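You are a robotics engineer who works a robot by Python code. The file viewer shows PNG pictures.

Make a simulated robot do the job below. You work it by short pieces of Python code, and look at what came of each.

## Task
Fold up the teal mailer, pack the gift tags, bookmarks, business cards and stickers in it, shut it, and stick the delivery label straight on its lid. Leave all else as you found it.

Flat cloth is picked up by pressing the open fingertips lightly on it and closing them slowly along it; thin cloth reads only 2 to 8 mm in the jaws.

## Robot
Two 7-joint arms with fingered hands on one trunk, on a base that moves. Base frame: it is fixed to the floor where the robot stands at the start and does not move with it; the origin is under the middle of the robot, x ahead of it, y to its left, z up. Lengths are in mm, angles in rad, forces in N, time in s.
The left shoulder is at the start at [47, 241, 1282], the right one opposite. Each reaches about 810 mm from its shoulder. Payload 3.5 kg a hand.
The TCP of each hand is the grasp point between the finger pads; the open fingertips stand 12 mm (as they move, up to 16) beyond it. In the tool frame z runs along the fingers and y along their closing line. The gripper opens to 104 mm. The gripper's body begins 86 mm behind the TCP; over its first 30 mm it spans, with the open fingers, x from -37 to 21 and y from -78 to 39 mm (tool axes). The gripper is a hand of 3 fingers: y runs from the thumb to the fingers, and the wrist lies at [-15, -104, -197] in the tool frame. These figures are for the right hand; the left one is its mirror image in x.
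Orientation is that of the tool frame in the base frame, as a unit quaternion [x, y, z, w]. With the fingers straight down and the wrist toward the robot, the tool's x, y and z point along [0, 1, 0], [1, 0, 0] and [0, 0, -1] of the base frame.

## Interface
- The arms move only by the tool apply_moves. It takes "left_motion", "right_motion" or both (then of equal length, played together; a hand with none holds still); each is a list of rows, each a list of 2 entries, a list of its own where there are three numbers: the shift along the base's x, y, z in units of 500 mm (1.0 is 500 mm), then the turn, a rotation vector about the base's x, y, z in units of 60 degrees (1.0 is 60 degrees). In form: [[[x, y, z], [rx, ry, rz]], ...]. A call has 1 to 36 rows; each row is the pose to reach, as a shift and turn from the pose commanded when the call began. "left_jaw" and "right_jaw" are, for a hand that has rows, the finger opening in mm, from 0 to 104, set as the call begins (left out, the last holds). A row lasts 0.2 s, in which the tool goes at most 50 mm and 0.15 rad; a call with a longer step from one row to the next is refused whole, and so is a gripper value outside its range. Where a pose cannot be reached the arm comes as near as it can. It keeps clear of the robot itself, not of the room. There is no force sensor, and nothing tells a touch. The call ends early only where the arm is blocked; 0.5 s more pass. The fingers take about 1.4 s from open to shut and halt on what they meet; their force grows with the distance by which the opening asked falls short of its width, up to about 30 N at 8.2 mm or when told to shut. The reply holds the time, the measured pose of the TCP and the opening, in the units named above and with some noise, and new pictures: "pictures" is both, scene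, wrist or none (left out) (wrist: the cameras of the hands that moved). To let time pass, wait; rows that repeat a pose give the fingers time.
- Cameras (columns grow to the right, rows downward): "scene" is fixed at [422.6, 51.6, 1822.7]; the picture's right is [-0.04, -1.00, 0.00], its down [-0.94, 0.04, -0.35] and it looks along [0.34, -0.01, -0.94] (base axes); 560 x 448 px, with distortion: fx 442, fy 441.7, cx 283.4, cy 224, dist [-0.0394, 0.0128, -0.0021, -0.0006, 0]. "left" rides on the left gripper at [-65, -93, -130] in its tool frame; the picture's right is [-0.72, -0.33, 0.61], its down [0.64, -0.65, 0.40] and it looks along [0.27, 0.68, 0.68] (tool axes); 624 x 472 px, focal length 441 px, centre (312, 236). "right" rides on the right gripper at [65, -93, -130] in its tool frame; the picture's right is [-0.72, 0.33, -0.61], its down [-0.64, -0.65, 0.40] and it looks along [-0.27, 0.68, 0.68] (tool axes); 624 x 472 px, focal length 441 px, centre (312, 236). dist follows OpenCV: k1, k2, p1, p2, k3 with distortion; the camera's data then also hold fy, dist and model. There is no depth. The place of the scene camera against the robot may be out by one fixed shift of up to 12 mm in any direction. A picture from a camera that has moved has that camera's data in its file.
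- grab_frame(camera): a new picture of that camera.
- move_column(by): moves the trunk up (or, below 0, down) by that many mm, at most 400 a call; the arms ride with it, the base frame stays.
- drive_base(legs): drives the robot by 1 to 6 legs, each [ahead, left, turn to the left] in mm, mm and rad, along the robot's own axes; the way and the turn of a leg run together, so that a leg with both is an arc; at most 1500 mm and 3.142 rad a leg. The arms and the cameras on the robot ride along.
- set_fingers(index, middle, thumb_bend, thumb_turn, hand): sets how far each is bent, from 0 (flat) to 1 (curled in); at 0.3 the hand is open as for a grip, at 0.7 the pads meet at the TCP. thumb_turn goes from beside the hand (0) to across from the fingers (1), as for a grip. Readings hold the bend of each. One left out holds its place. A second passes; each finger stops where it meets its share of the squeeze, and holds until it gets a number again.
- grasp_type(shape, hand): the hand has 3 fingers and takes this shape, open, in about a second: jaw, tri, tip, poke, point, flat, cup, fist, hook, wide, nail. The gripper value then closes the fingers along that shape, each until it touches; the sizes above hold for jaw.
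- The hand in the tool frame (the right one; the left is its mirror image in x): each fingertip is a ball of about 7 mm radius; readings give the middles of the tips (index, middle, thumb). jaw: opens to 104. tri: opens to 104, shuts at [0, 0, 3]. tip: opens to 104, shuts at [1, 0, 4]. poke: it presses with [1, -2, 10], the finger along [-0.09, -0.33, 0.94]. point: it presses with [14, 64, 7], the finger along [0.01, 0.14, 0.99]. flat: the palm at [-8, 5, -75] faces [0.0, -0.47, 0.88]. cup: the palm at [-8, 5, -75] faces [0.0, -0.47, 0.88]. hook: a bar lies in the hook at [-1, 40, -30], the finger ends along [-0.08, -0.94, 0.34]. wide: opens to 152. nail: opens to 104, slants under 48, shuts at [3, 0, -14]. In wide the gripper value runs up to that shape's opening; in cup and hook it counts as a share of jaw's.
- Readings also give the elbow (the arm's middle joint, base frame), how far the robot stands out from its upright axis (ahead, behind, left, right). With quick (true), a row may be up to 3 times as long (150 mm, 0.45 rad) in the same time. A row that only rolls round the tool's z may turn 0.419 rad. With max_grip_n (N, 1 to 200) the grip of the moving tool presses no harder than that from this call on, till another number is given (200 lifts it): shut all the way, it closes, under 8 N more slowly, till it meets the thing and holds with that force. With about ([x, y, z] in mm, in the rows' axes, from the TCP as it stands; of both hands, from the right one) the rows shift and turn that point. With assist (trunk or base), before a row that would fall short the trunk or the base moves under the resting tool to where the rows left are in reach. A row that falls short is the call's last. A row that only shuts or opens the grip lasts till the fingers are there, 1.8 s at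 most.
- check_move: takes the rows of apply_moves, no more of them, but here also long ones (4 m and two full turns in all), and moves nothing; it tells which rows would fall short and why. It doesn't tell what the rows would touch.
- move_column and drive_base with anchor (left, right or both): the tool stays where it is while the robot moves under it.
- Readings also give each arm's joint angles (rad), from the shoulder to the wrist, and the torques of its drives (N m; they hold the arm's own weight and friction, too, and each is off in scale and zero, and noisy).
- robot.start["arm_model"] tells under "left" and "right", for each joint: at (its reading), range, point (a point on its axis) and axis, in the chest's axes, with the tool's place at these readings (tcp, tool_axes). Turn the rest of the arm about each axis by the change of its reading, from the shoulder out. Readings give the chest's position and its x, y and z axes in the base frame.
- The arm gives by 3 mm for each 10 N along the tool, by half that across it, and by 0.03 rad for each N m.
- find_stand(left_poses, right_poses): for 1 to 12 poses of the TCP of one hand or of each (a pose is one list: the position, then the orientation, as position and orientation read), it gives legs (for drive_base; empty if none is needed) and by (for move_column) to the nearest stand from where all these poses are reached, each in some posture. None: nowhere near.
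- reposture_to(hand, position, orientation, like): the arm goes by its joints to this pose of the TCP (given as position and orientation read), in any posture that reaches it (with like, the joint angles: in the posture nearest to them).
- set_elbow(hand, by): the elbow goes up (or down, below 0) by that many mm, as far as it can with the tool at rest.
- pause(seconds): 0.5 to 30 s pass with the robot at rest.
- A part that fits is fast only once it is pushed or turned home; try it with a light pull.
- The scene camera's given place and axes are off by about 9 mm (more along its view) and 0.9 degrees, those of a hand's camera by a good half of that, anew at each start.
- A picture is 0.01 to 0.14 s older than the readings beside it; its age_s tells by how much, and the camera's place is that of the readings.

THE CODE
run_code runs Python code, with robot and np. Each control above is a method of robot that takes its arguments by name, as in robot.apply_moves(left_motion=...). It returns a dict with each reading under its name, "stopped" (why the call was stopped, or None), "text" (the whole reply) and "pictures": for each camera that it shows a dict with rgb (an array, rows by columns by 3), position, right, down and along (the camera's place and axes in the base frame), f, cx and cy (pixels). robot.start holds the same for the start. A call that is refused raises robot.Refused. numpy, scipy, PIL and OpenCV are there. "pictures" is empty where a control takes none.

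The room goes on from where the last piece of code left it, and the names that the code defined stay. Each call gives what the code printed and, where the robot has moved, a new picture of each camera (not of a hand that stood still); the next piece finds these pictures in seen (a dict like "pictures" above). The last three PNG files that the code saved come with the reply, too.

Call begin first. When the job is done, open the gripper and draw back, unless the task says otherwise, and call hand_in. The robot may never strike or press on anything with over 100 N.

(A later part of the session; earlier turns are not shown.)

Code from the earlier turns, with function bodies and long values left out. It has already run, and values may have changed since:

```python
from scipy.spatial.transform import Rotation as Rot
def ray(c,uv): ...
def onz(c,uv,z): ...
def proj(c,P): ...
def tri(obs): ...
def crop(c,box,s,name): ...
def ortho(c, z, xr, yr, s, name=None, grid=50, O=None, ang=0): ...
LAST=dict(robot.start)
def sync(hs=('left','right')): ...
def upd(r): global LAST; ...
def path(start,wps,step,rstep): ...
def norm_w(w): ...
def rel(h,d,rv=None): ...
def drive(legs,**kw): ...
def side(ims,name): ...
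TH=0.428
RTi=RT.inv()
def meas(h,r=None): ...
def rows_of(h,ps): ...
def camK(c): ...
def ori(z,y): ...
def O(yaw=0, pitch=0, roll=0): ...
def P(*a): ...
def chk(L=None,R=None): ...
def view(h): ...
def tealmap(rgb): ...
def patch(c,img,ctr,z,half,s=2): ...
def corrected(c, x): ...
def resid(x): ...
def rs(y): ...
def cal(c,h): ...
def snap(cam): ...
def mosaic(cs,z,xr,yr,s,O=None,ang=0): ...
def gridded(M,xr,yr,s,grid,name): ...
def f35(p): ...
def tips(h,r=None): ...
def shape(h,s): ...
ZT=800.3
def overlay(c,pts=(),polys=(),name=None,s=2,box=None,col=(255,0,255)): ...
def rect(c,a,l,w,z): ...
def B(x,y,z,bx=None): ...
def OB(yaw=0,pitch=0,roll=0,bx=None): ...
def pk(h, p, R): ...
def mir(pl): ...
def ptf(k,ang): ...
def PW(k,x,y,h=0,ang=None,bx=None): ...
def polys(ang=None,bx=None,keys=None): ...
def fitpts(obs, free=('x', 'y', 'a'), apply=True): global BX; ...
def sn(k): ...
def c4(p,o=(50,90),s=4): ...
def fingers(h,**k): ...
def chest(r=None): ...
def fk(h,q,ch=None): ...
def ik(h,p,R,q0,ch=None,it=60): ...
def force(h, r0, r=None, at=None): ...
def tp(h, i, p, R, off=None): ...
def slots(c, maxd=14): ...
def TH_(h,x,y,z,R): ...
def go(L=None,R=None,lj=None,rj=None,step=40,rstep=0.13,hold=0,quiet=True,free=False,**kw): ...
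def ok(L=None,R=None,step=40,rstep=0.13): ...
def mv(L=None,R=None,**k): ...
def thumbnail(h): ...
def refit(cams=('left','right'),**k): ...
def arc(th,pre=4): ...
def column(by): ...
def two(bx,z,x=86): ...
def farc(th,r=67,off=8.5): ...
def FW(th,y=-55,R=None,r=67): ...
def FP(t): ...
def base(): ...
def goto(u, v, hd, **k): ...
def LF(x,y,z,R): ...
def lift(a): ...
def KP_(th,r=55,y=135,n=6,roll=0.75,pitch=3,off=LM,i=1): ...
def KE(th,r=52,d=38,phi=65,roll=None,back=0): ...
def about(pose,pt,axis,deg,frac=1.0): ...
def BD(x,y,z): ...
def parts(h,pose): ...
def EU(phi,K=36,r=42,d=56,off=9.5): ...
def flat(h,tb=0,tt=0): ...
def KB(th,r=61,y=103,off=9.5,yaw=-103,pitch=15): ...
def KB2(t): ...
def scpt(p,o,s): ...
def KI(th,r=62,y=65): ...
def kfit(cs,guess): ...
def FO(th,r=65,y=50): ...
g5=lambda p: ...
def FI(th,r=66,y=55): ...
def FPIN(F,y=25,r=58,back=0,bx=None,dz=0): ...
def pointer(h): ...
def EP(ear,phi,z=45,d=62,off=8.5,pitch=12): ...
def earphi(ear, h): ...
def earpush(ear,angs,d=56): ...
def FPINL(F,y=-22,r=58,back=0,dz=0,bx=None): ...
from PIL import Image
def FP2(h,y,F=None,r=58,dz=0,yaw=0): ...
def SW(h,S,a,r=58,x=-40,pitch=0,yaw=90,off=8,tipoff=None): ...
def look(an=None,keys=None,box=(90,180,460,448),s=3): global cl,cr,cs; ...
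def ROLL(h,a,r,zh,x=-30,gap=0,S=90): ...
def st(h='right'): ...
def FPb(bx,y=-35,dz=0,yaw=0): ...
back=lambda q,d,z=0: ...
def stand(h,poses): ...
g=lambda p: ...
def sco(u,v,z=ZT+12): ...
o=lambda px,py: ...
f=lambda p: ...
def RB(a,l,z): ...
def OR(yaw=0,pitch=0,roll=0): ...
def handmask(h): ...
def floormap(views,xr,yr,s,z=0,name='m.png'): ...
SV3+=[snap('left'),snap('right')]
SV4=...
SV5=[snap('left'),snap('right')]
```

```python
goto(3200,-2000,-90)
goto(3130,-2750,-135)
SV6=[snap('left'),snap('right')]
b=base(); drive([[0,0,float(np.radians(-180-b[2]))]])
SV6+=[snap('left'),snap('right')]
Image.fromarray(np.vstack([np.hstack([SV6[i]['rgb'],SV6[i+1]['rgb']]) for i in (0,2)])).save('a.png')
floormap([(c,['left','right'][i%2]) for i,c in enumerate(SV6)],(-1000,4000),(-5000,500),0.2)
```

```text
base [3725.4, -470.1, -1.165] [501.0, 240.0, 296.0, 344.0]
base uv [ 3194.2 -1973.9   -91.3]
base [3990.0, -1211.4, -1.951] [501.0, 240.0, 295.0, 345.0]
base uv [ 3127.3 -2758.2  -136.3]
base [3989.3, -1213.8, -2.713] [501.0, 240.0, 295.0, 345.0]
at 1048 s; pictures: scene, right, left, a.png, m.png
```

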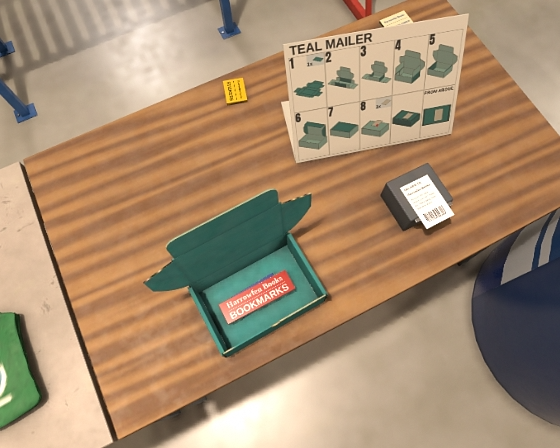

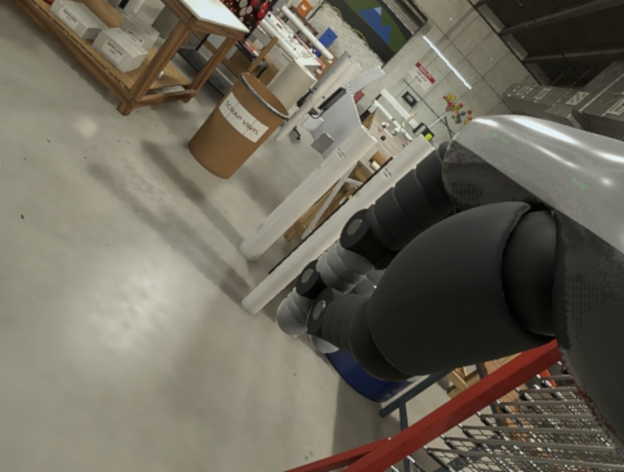

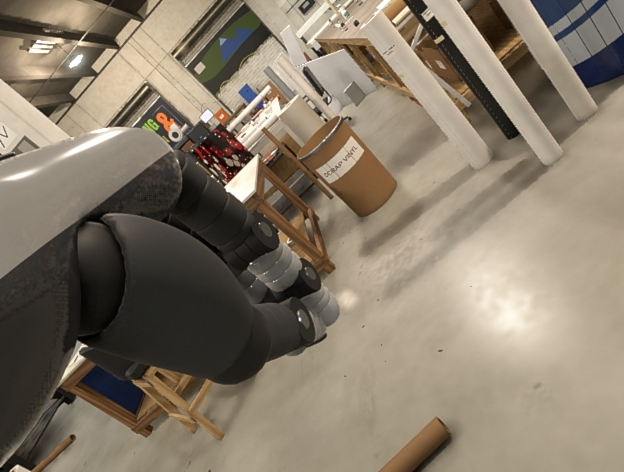

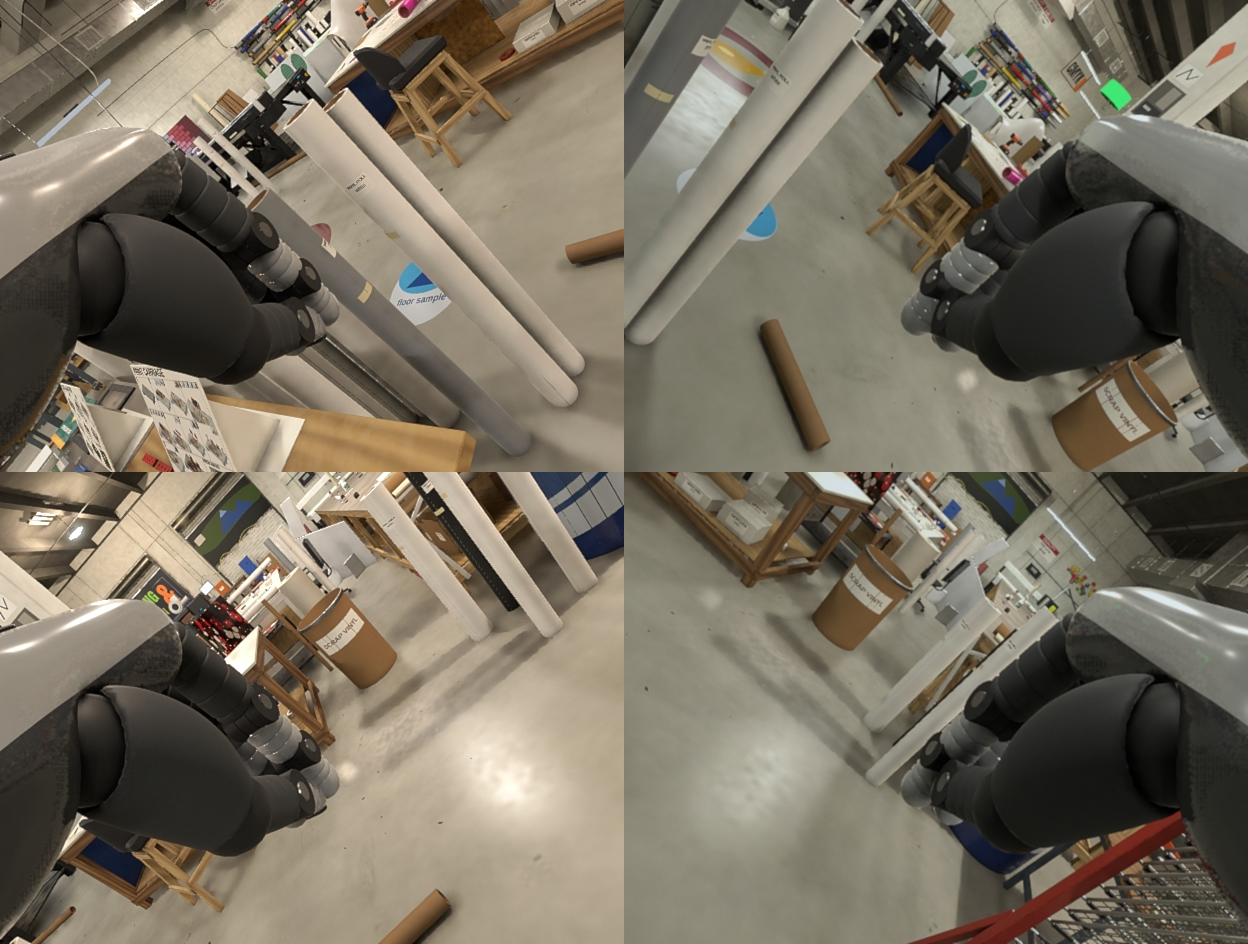

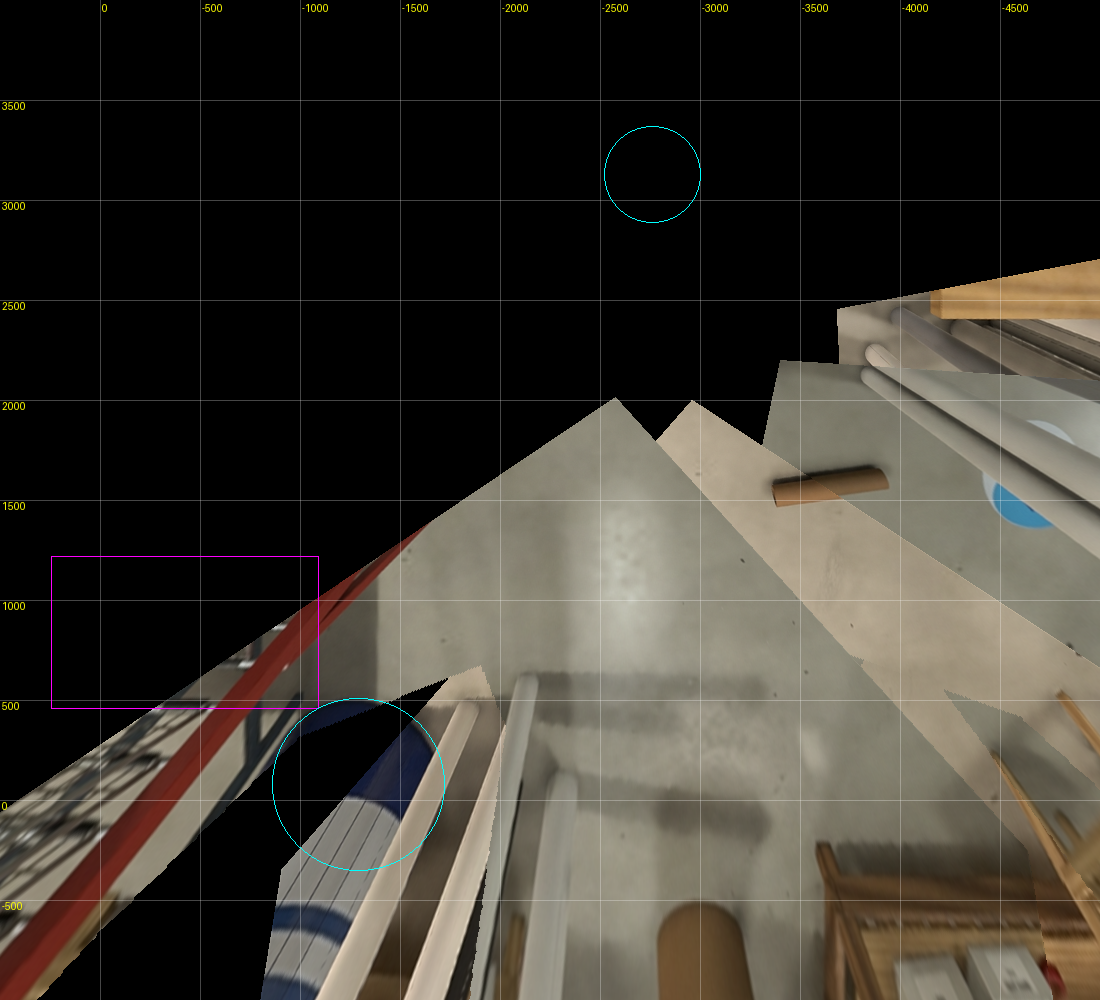

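```python
def base():
    x,y,h=LAST['robot x, y, heading']; p=RTi.apply([x,y,0]); return p[0],p[1],(np.degrees(h-TH)+180)%360-180
def goto(u,v,hd,**k):
    u0,v0,h0=base(); legs=[]
    d=Rot.from_euler('z',-h0,degrees=True).apply([u-u0,v-v0,0]); dh=(hd-h0+180)%360-180
    if np.hypot(*d[:2])>5: legs.append([float(d[0]),float(d[1]),0])
    if abs(dh)>0.7: legs.append([0,0,float(np.radians(dh))])
    if legs:
        r=drive(legs,**k)
        if r.get('stopped'): raise RuntimeError(r['stopped'])
    print('base uv',np.round(base(),1))
goto(2200,-2750,180)
goto(1270,-2700,135)
SV7=[snap('left'),snap('right')]
b=base(); goto(b[0],b[1],90)
SV7+=[snap('left'),snap('right')]
Image.fromarray(np.vstack([np.hstack([SV7[i]['rgb'],SV7[i+1]['rgb']]) for i in (0,2)])).save('a.png')
floormap([(c,['left','right'][i%2]) for i,c in enumerate(SV7)],(-500,3000),(-3000,500),0.3)
```

```text
base [3143.0, -1590.8, -2.708] [500.0, 240.0, 296.0, 344.0]
base uv [ 2199.2 -2751.8  -179.7]
base [2290.7, -1922.4, 2.777] [501.0, 240.0, 296.0, 344.0]
base uv [ 1286.2 -2699.8   134.6]
base [2286.8, -1922.1, 1.984] [501.0, 240.0, 295.0, 345.0]
base uv [ 1282.8 -2697.9    89.2]
at 1062 s; pictures: scene, right, left, a.png, m.png
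```

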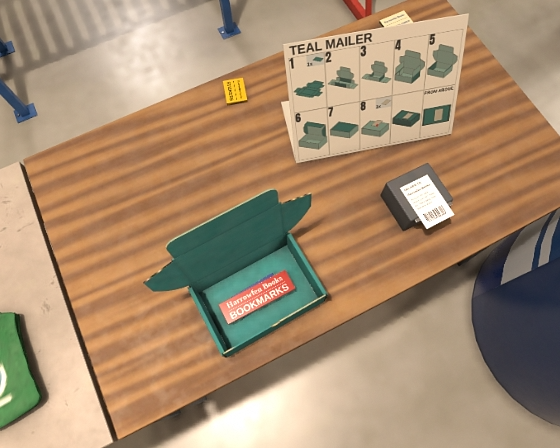

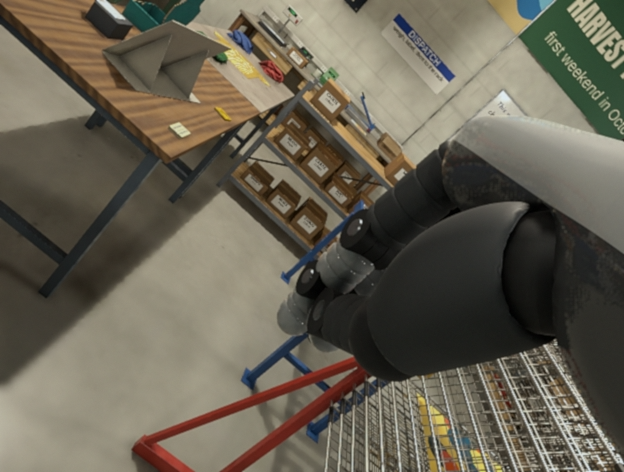

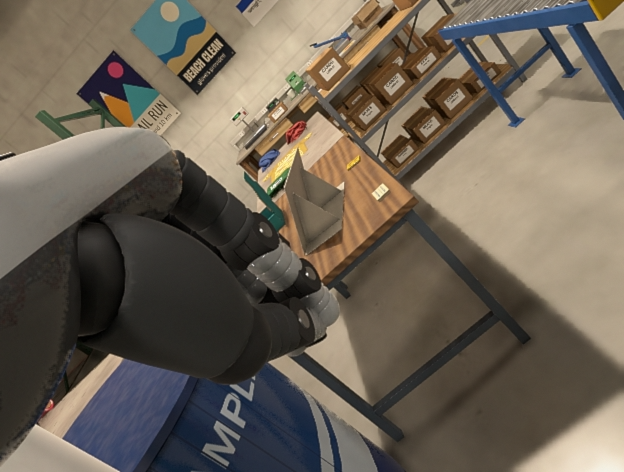

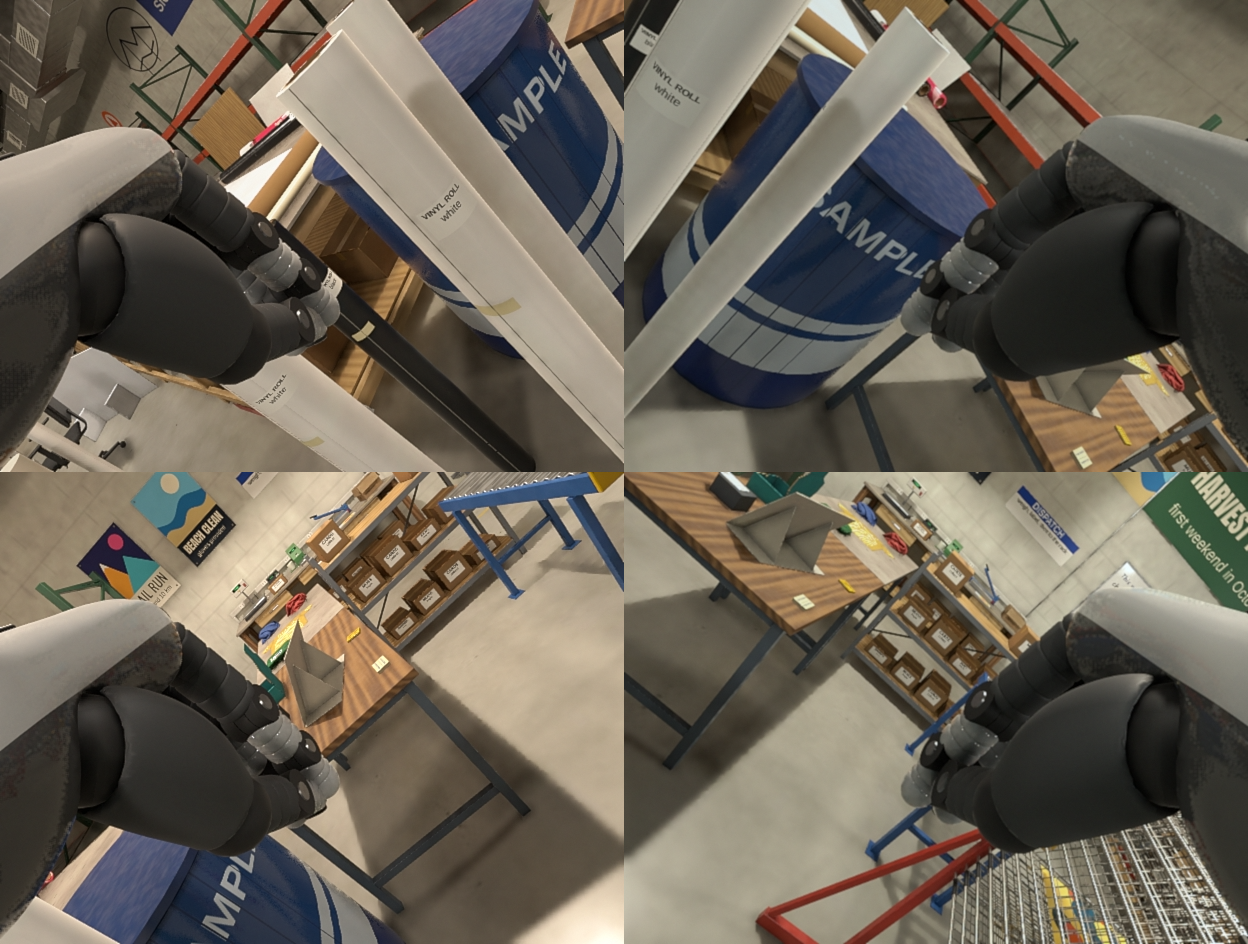

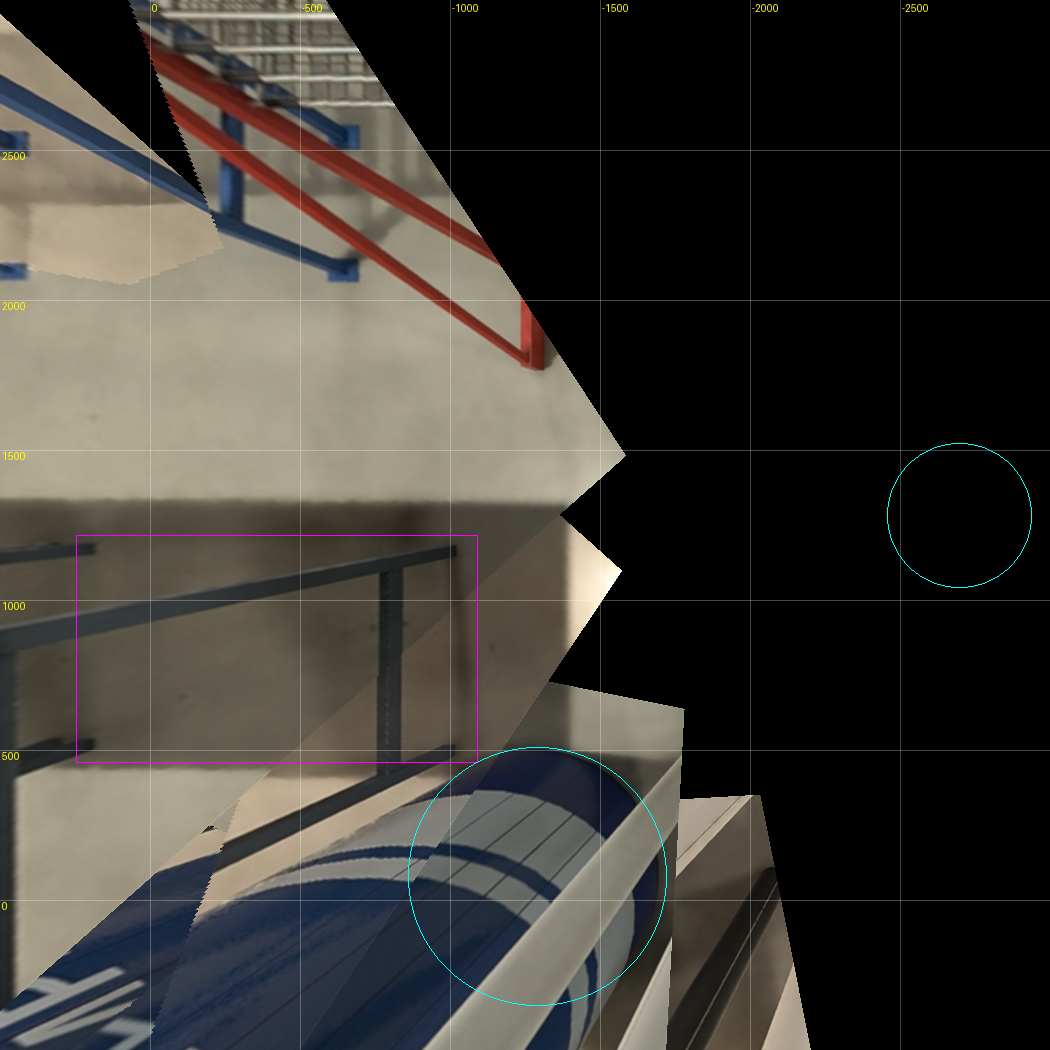

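```python
goto(1250,-2100,90)
SV8=[snap('left'),snap('right')]
side(SV8,'a.png')
goto(1280,-1550,155)
SV8+=[snap('left'),snap('right')]
side(SV8[2:],'b.png')
```

```text
base [2010.1, -1397.4, 2.008] [502.0, 240.0, 296.0, 344.0]
base uv [ 1248.8 -2105.6    90.5]
base [1808.1, -885.3, -3.136] [501.0, 240.0, 295.0, 344.0]
base uv [ 1277.6 -1555.9   155.8]
at 1072 s; pictures: scene, right, left, a.png, b.png
```

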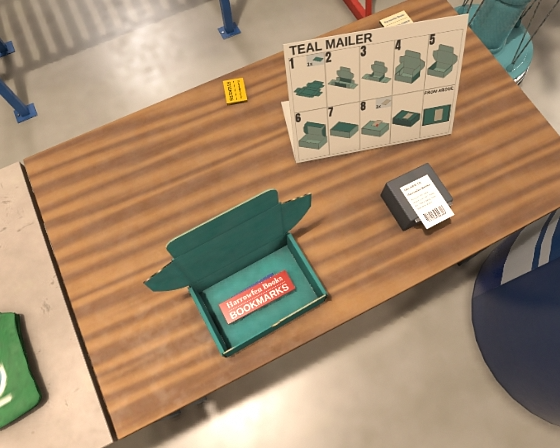

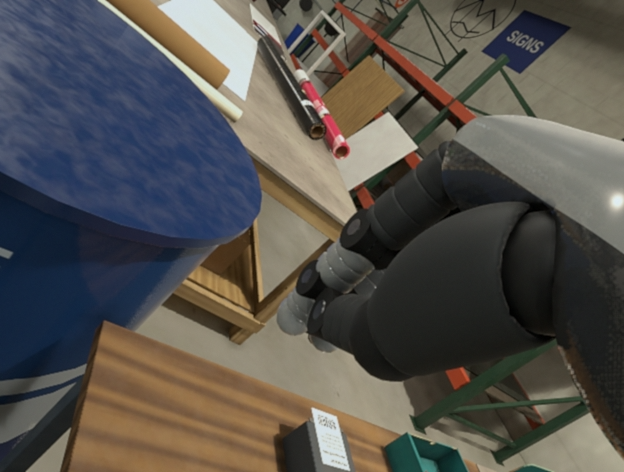

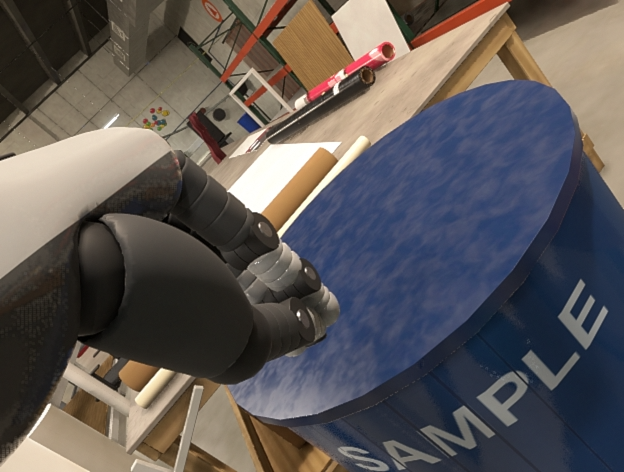

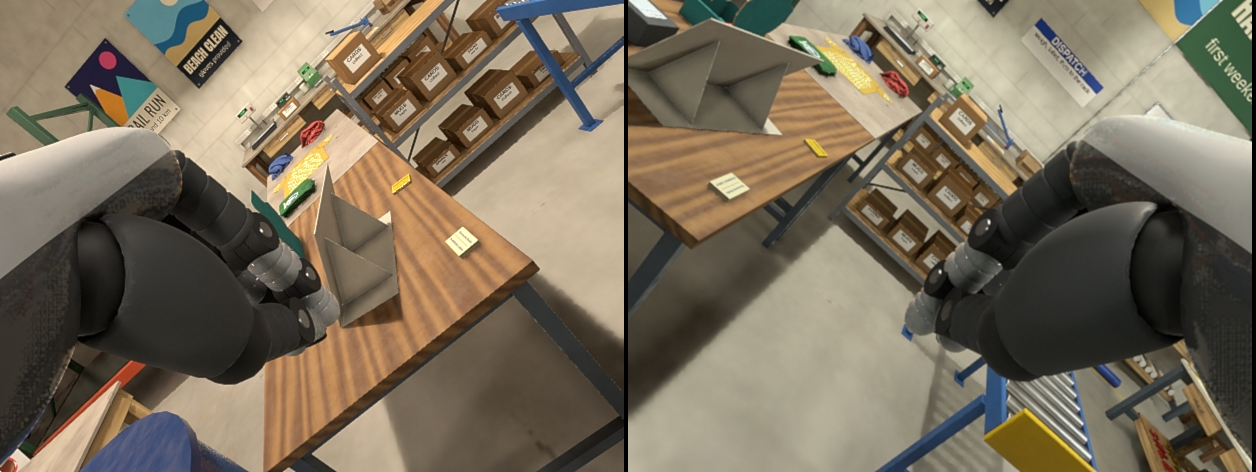

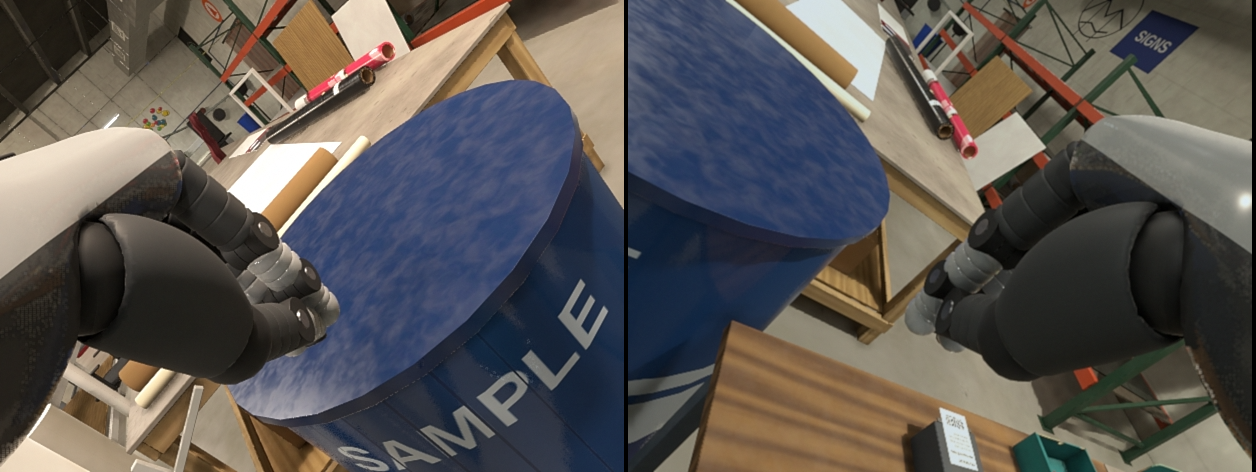

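```python
goto(1468,-1138,155.8)
goto(1600,-850,155.8)
goto(1610,-620,180)
cs=snap('scene'); cr=snap('right'); cl=snap('left')
```

```text
base [1807.8, -425.0, -3.134] [501.0, 240.0, 295.0, 345.0]
base uv [ 1468.3 -1137.    155.9]
base [1811.3, -116.6, -3.128] [501.0, 240.0, 296.0, 344.0]
base uv [1599.5 -857.9  156.3]
base [1721.1, 104.2, -2.725] [501.0, 240.0, 296.0, 344.0]
base uv [1609.1 -619.5  179.3]
at 1081 s; pictures: scene, right, left
```

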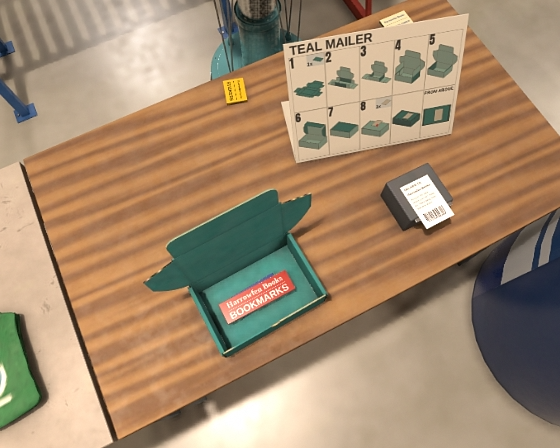

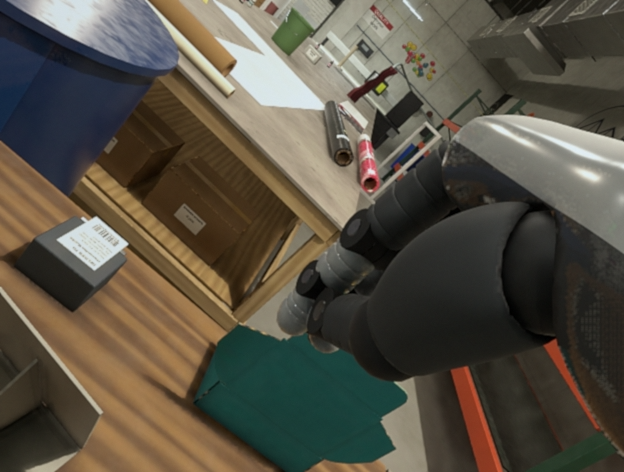

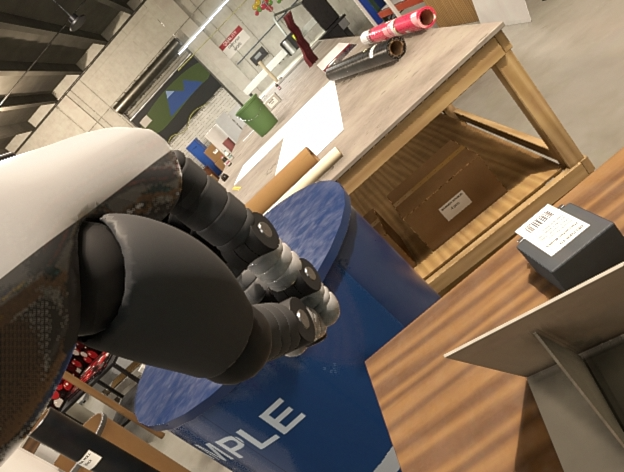

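```python
mv(L=(P(1190,-930,1290),O(180,0)),R=(P(1190,-300,1290),O(180,0)),lj=104,rj=104,step=30,hold=2)
column(-320)
print(LAST['stands out'],LAST['left_elbow'],LAST['right_elbow'])
cs=snap('scene'); cr=snap('right'); cl=snap('left'); A=(cl,cr,cs)
crop(cl,(0,0,624,472),2,'l.png'); crop(cr,(0,0,624,472),2,'r.png')
```

```text
chest [1569.54 -621.94 1224.9 ]
[498.0, 240.0, 464.0, 480.0] [1767.2, -306.6, 968.8] [1440.6, 425.1, 977.4]
at 1088 s; pictures: scene, right, left, l.png, r.png
```

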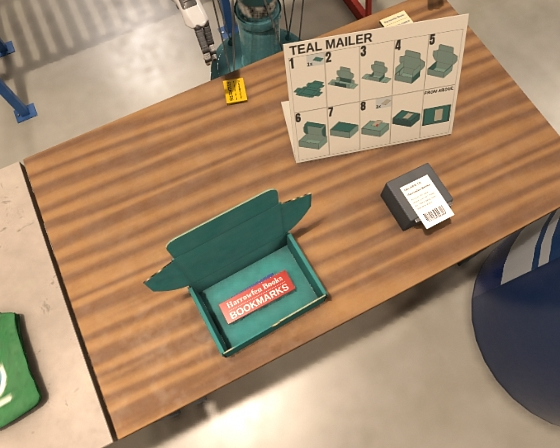

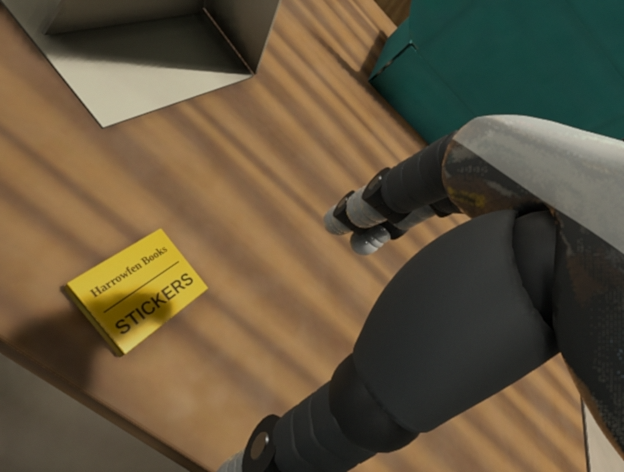

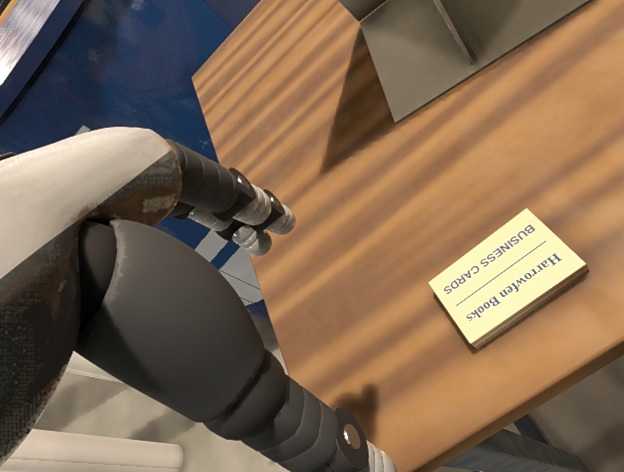

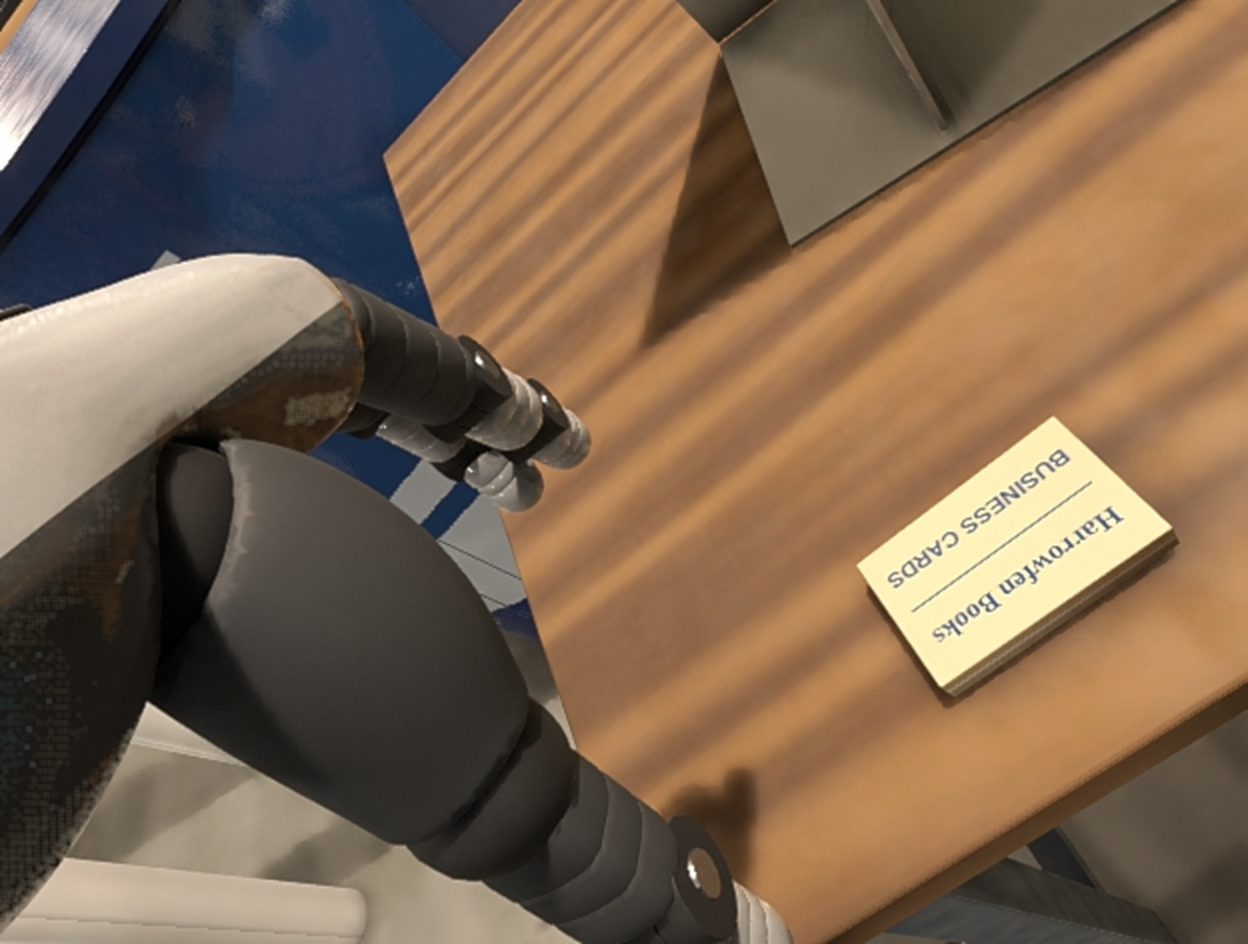

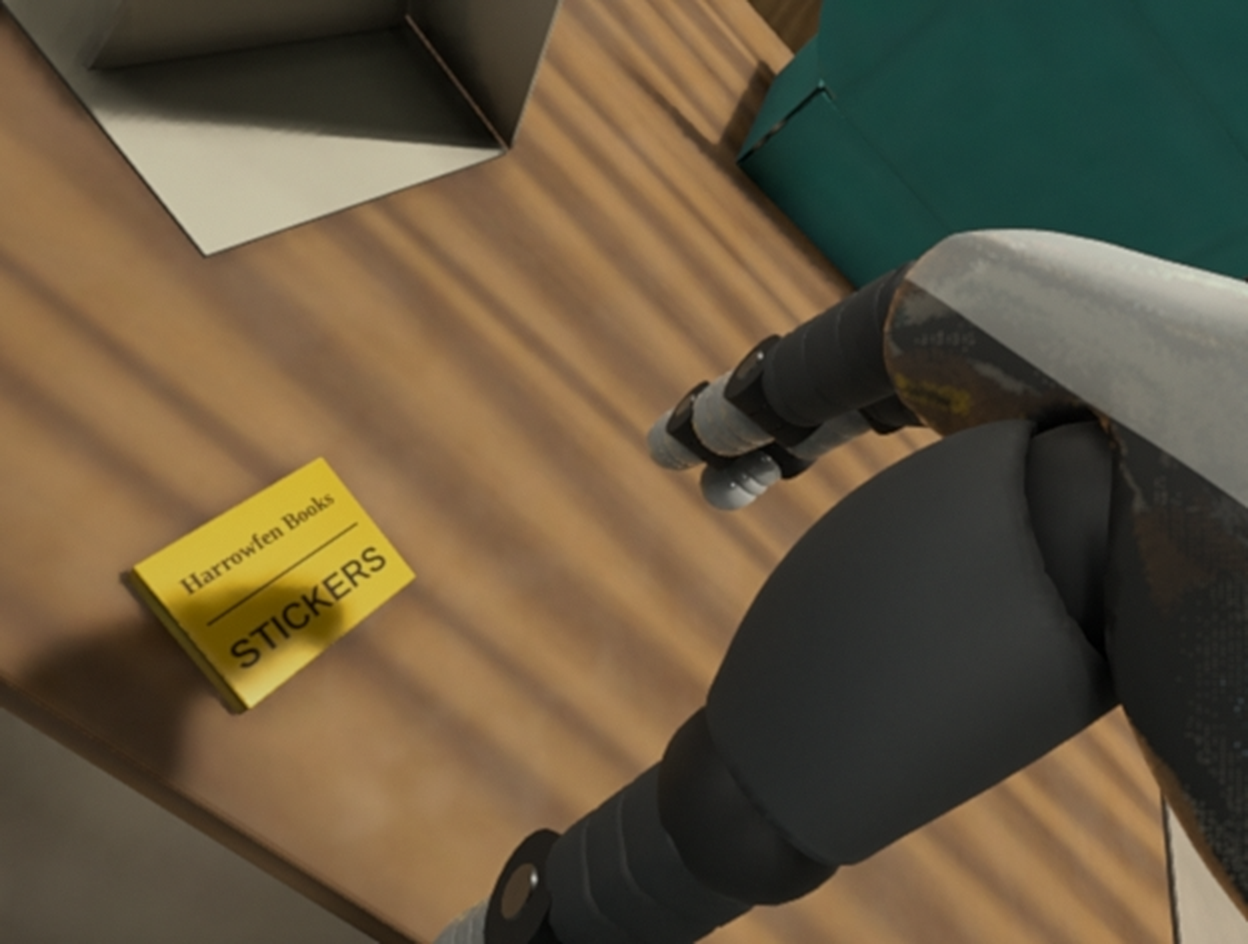

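```python
g=lambda p:scpt(p,(0,0),2)
def pack(c,top,vert):
    # vert: (top uv, bottom uv) of vertical edges
    zs=[]
    for t,b in vert:
        Bp=onz(c,g(b),ZT); p,v=ray(c,g(t)); s=np.dot(Bp[:2]-p[:2],v[:2])/np.dot(v[:2],v[:2]); zs.append((p+s*v)[2]-ZT)
    z=np.mean(zs); Q=np.array([onz(c,g(t),ZT+z) for t in top])
    e1=(Q[1]-Q[0]+Q[2]-Q[3])/2; e2=(Q[3]-Q[0]+Q[2]-Q[1])/2
    print('z',np.round(zs,1),'centre',Q.mean(0).round(1),'e1',np.linalg.norm(e1).round(1),np.degrees(np.arctan2(e1[1],e1[0])).round(1),'e2',np.linalg.norm(e2).round(1),np.degrees(np.arctan2(e2[1],e2[0])).round(1))
    return Q.mean(0)
CC=pack(A[0],[(857,566),(1053,417),(1173,527),(942,688)],[((942,688),(953,700)),((1173,527),(1180,540))])
SC=pack(A[1],[(133,569),(322,457),(416,574),(248,707)],[((133,569),(127,580)),((248,707),(238,714))])
ortho(A[2],ZT+12,(1080,1260),(-440,-260),5,'s.png',grid=20)
```

```text
z [12. 11.] centre [1141.4 -862.2  811.8] e1 84.4 90.0 e2 54.6 0.5
z [10.  10.1] centre [1142.5 -342.3  810.4] e1 75.6 164.2 e2 54.7 74.6
at 1088 s; pictures: s.png
```

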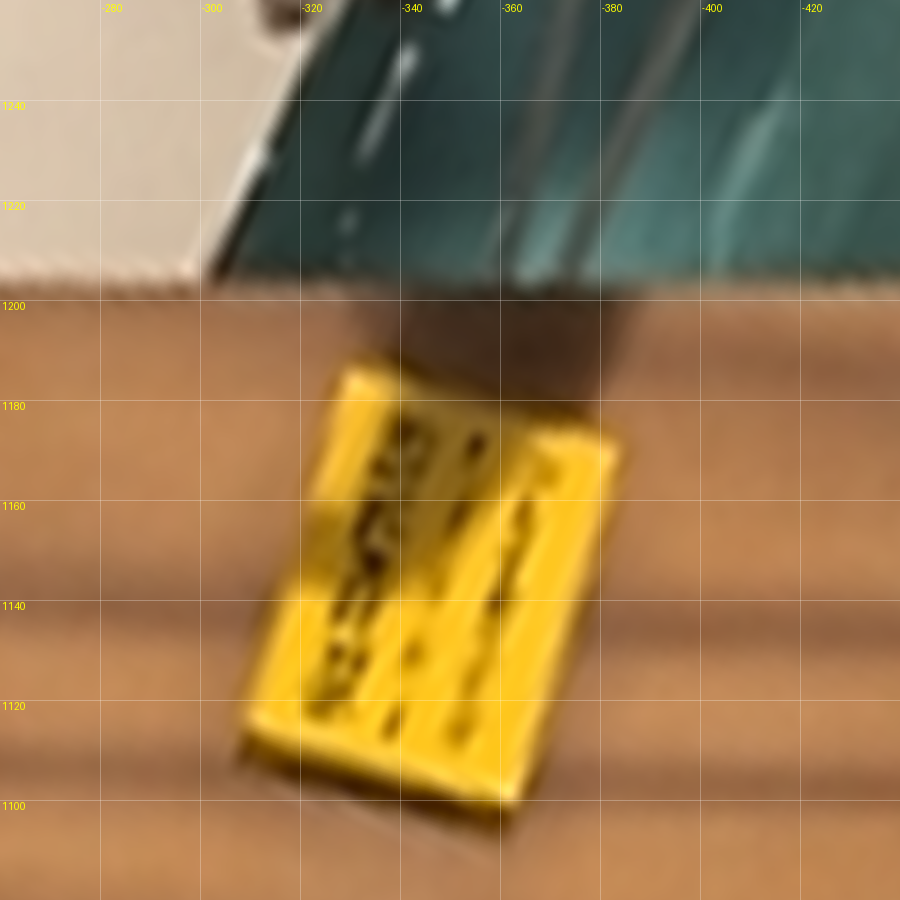

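```python
GC=P(1141,-862,811.8); GS=P(1142.5,-343.5,811.8)
print(ok(L=[(GC+P(0,0,80),O(180,0)),(GC,O(180,0))],R=[(GS+P(0,0,80),O(254.4,0)),(GS,O(254.4,0))]))
mv(L=(GC+P(0,0,45),O(180,0)),R=(GS+P(0,0,45),O(254.4,0)),lj=78,rj=78,step=25,hold=2)
cr=snap('right'); cl=snap('left')
side([overlay(cl,polys=[rect(GC,90,85,55,ZT+12)],s=1),overlay(cr,polys=[rect(GS,164.4,75.5,55,ZT+11)],s=1)],'a.png')
```

```text
True
at 1093 s; pictures: scene, right, left, a.png
```

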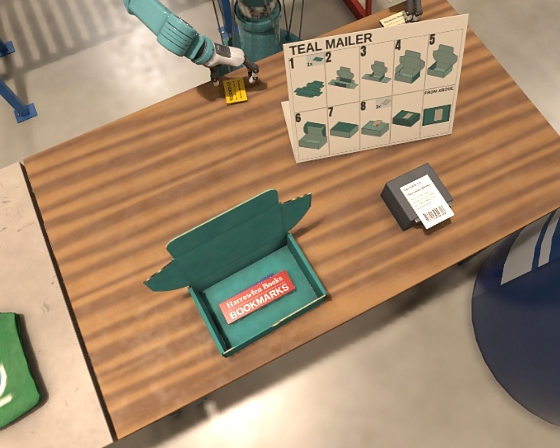

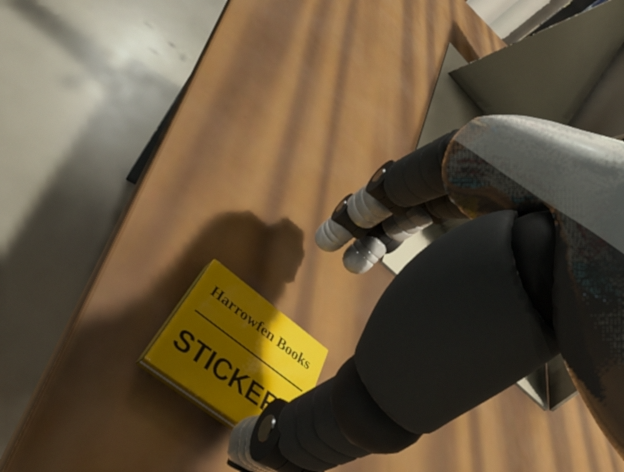

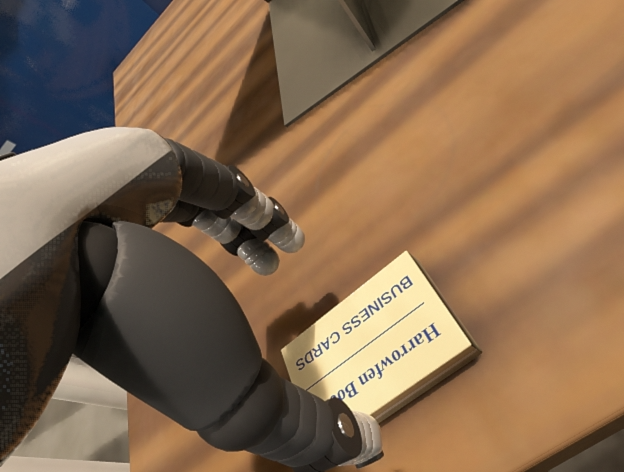

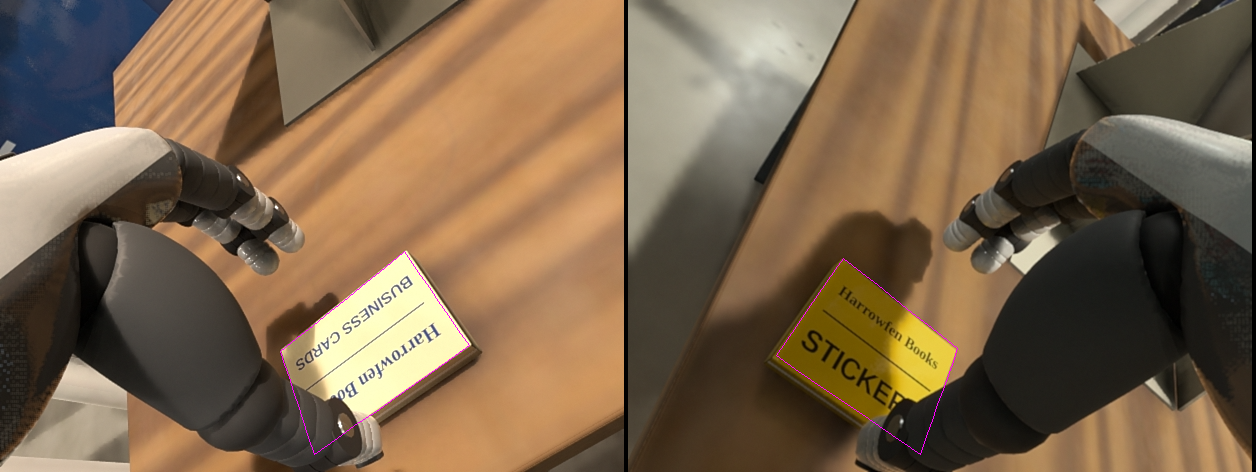

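```python
go(L=(GC,O(180,0)),R=(GS,O(254.4,0)),step=7,hold=1,quiet=False)
go(lj=20,max_grip_n=12,hold=7)
go(rj=20,max_grip_n=12,hold=7)
print([t.round(0) for t in tips('left')],[t.round(0) for t in tips('right')])
go(L=rel('left',[0,0,30]),step=6,hold=1)
go(R=rel('right',[0,0,30]),step=6,hold=1)
print(LAST['left_grip_width'],LAST['right_grip_width'],LAST['left_fingertips'],LAST['right_fingertips'])
cr=snap('right'); cl=snap('left')
side([overlay(cl,polys=[rect(GC,90,85,55,ZT+42)],s=1),overlay(cr,polys=[rect(GS,164.4,75.5,55,ZT+41)],s=1)],'a.png')
```

```text
left at [1140.1  -860.96  813.2 ] err [-0.9   1.04  1.4 ] rot err [ 0. -0. -0.] w 78.2
 right at [1141.95 -343.23  811.9 ] err [-0.55  0.27  0.1 ] rot err [-0.01 -0.   -0.  ] w 77.5
[array([1110., -854.,  809.]), array([1111., -873.,  809.]), array([1175., -861.,  810.])] [array([1139., -373.,  808.]), array([1124., -369.,  808.]), array([1152., -308.,  809.])]
47.6 49.0 [[-6.8, 30.4, 3.8], [11.8, 29.3, 4.0], [0.2, -34.9, 3.2]] [[5.2, 30.4, 4.2], [-10.2, 30.0, 4.4], [0.1, -36.3, 3.2]]
at 1101 s; pictures: scene, right, left, a.png
```

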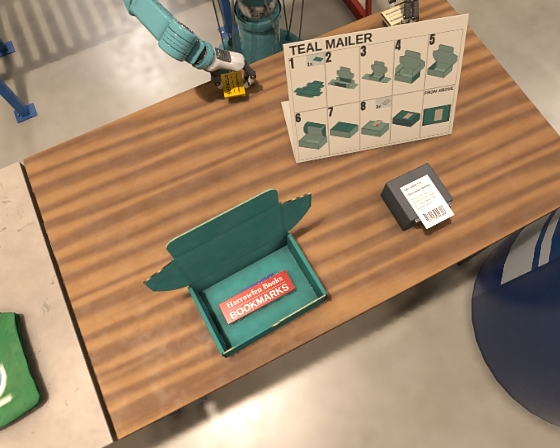

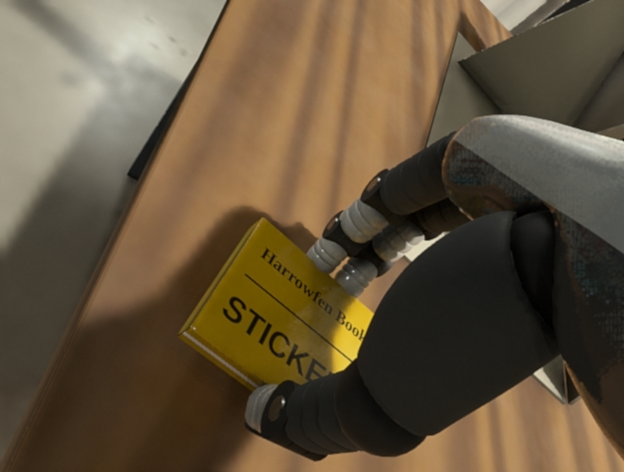

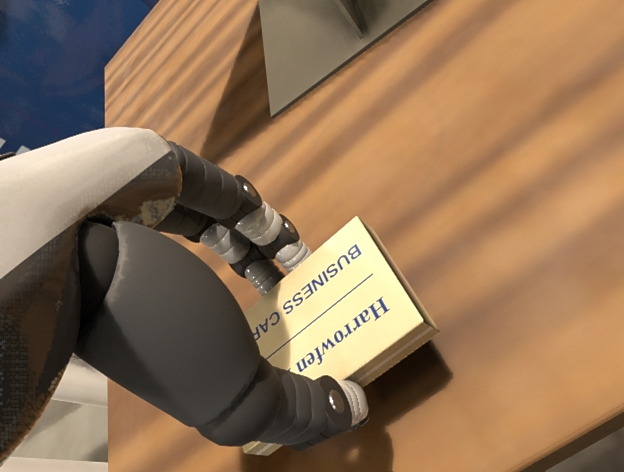

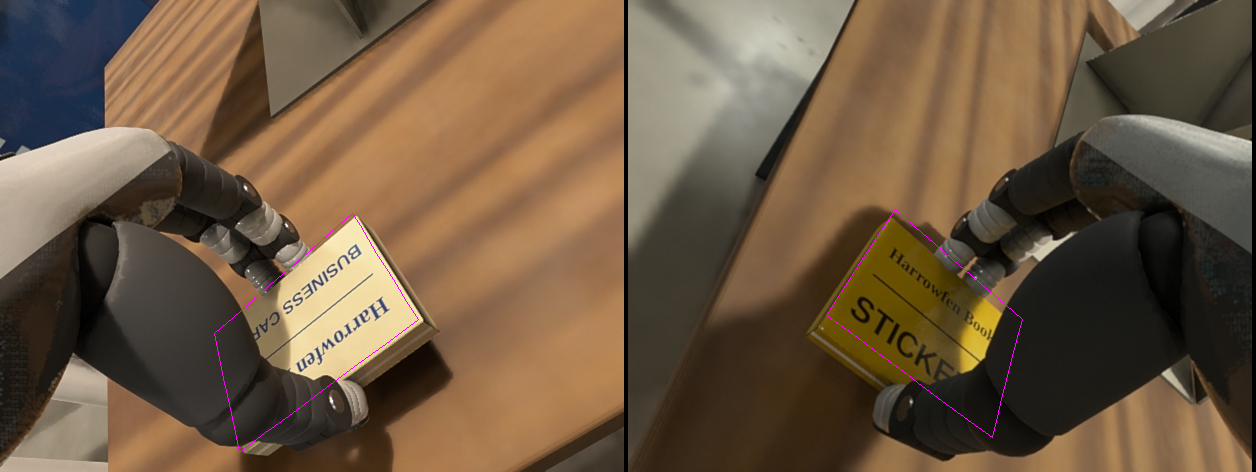

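```python
h0=(snap('left'),snap('right'))
upd(robot.pause(seconds=15))
h1=(snap('left'),snap('right'))
side([np.abs(h0[i]['rgb'].astype(int)-h1[i]['rgb']).clip(0,63).astype(np.uint8)*4 for i in (0,1)],'a.png')
print(LAST['left_grip_width'],LAST['right_grip_width'],LAST['left_fingertips'],LAST['right_fingertips'])
```

```text
47.9 49.2 [[-6.8, 30.4, 3.8], [10.2, 29.6, 4.1], [0.2, -34.9, 3.2]] [[5.5, 29.4, 4.3], [-10.2, 30.0, 4.4], [-0.2, -35.9, 2.6]]
at 1116 s; pictures: scene, a.png
```

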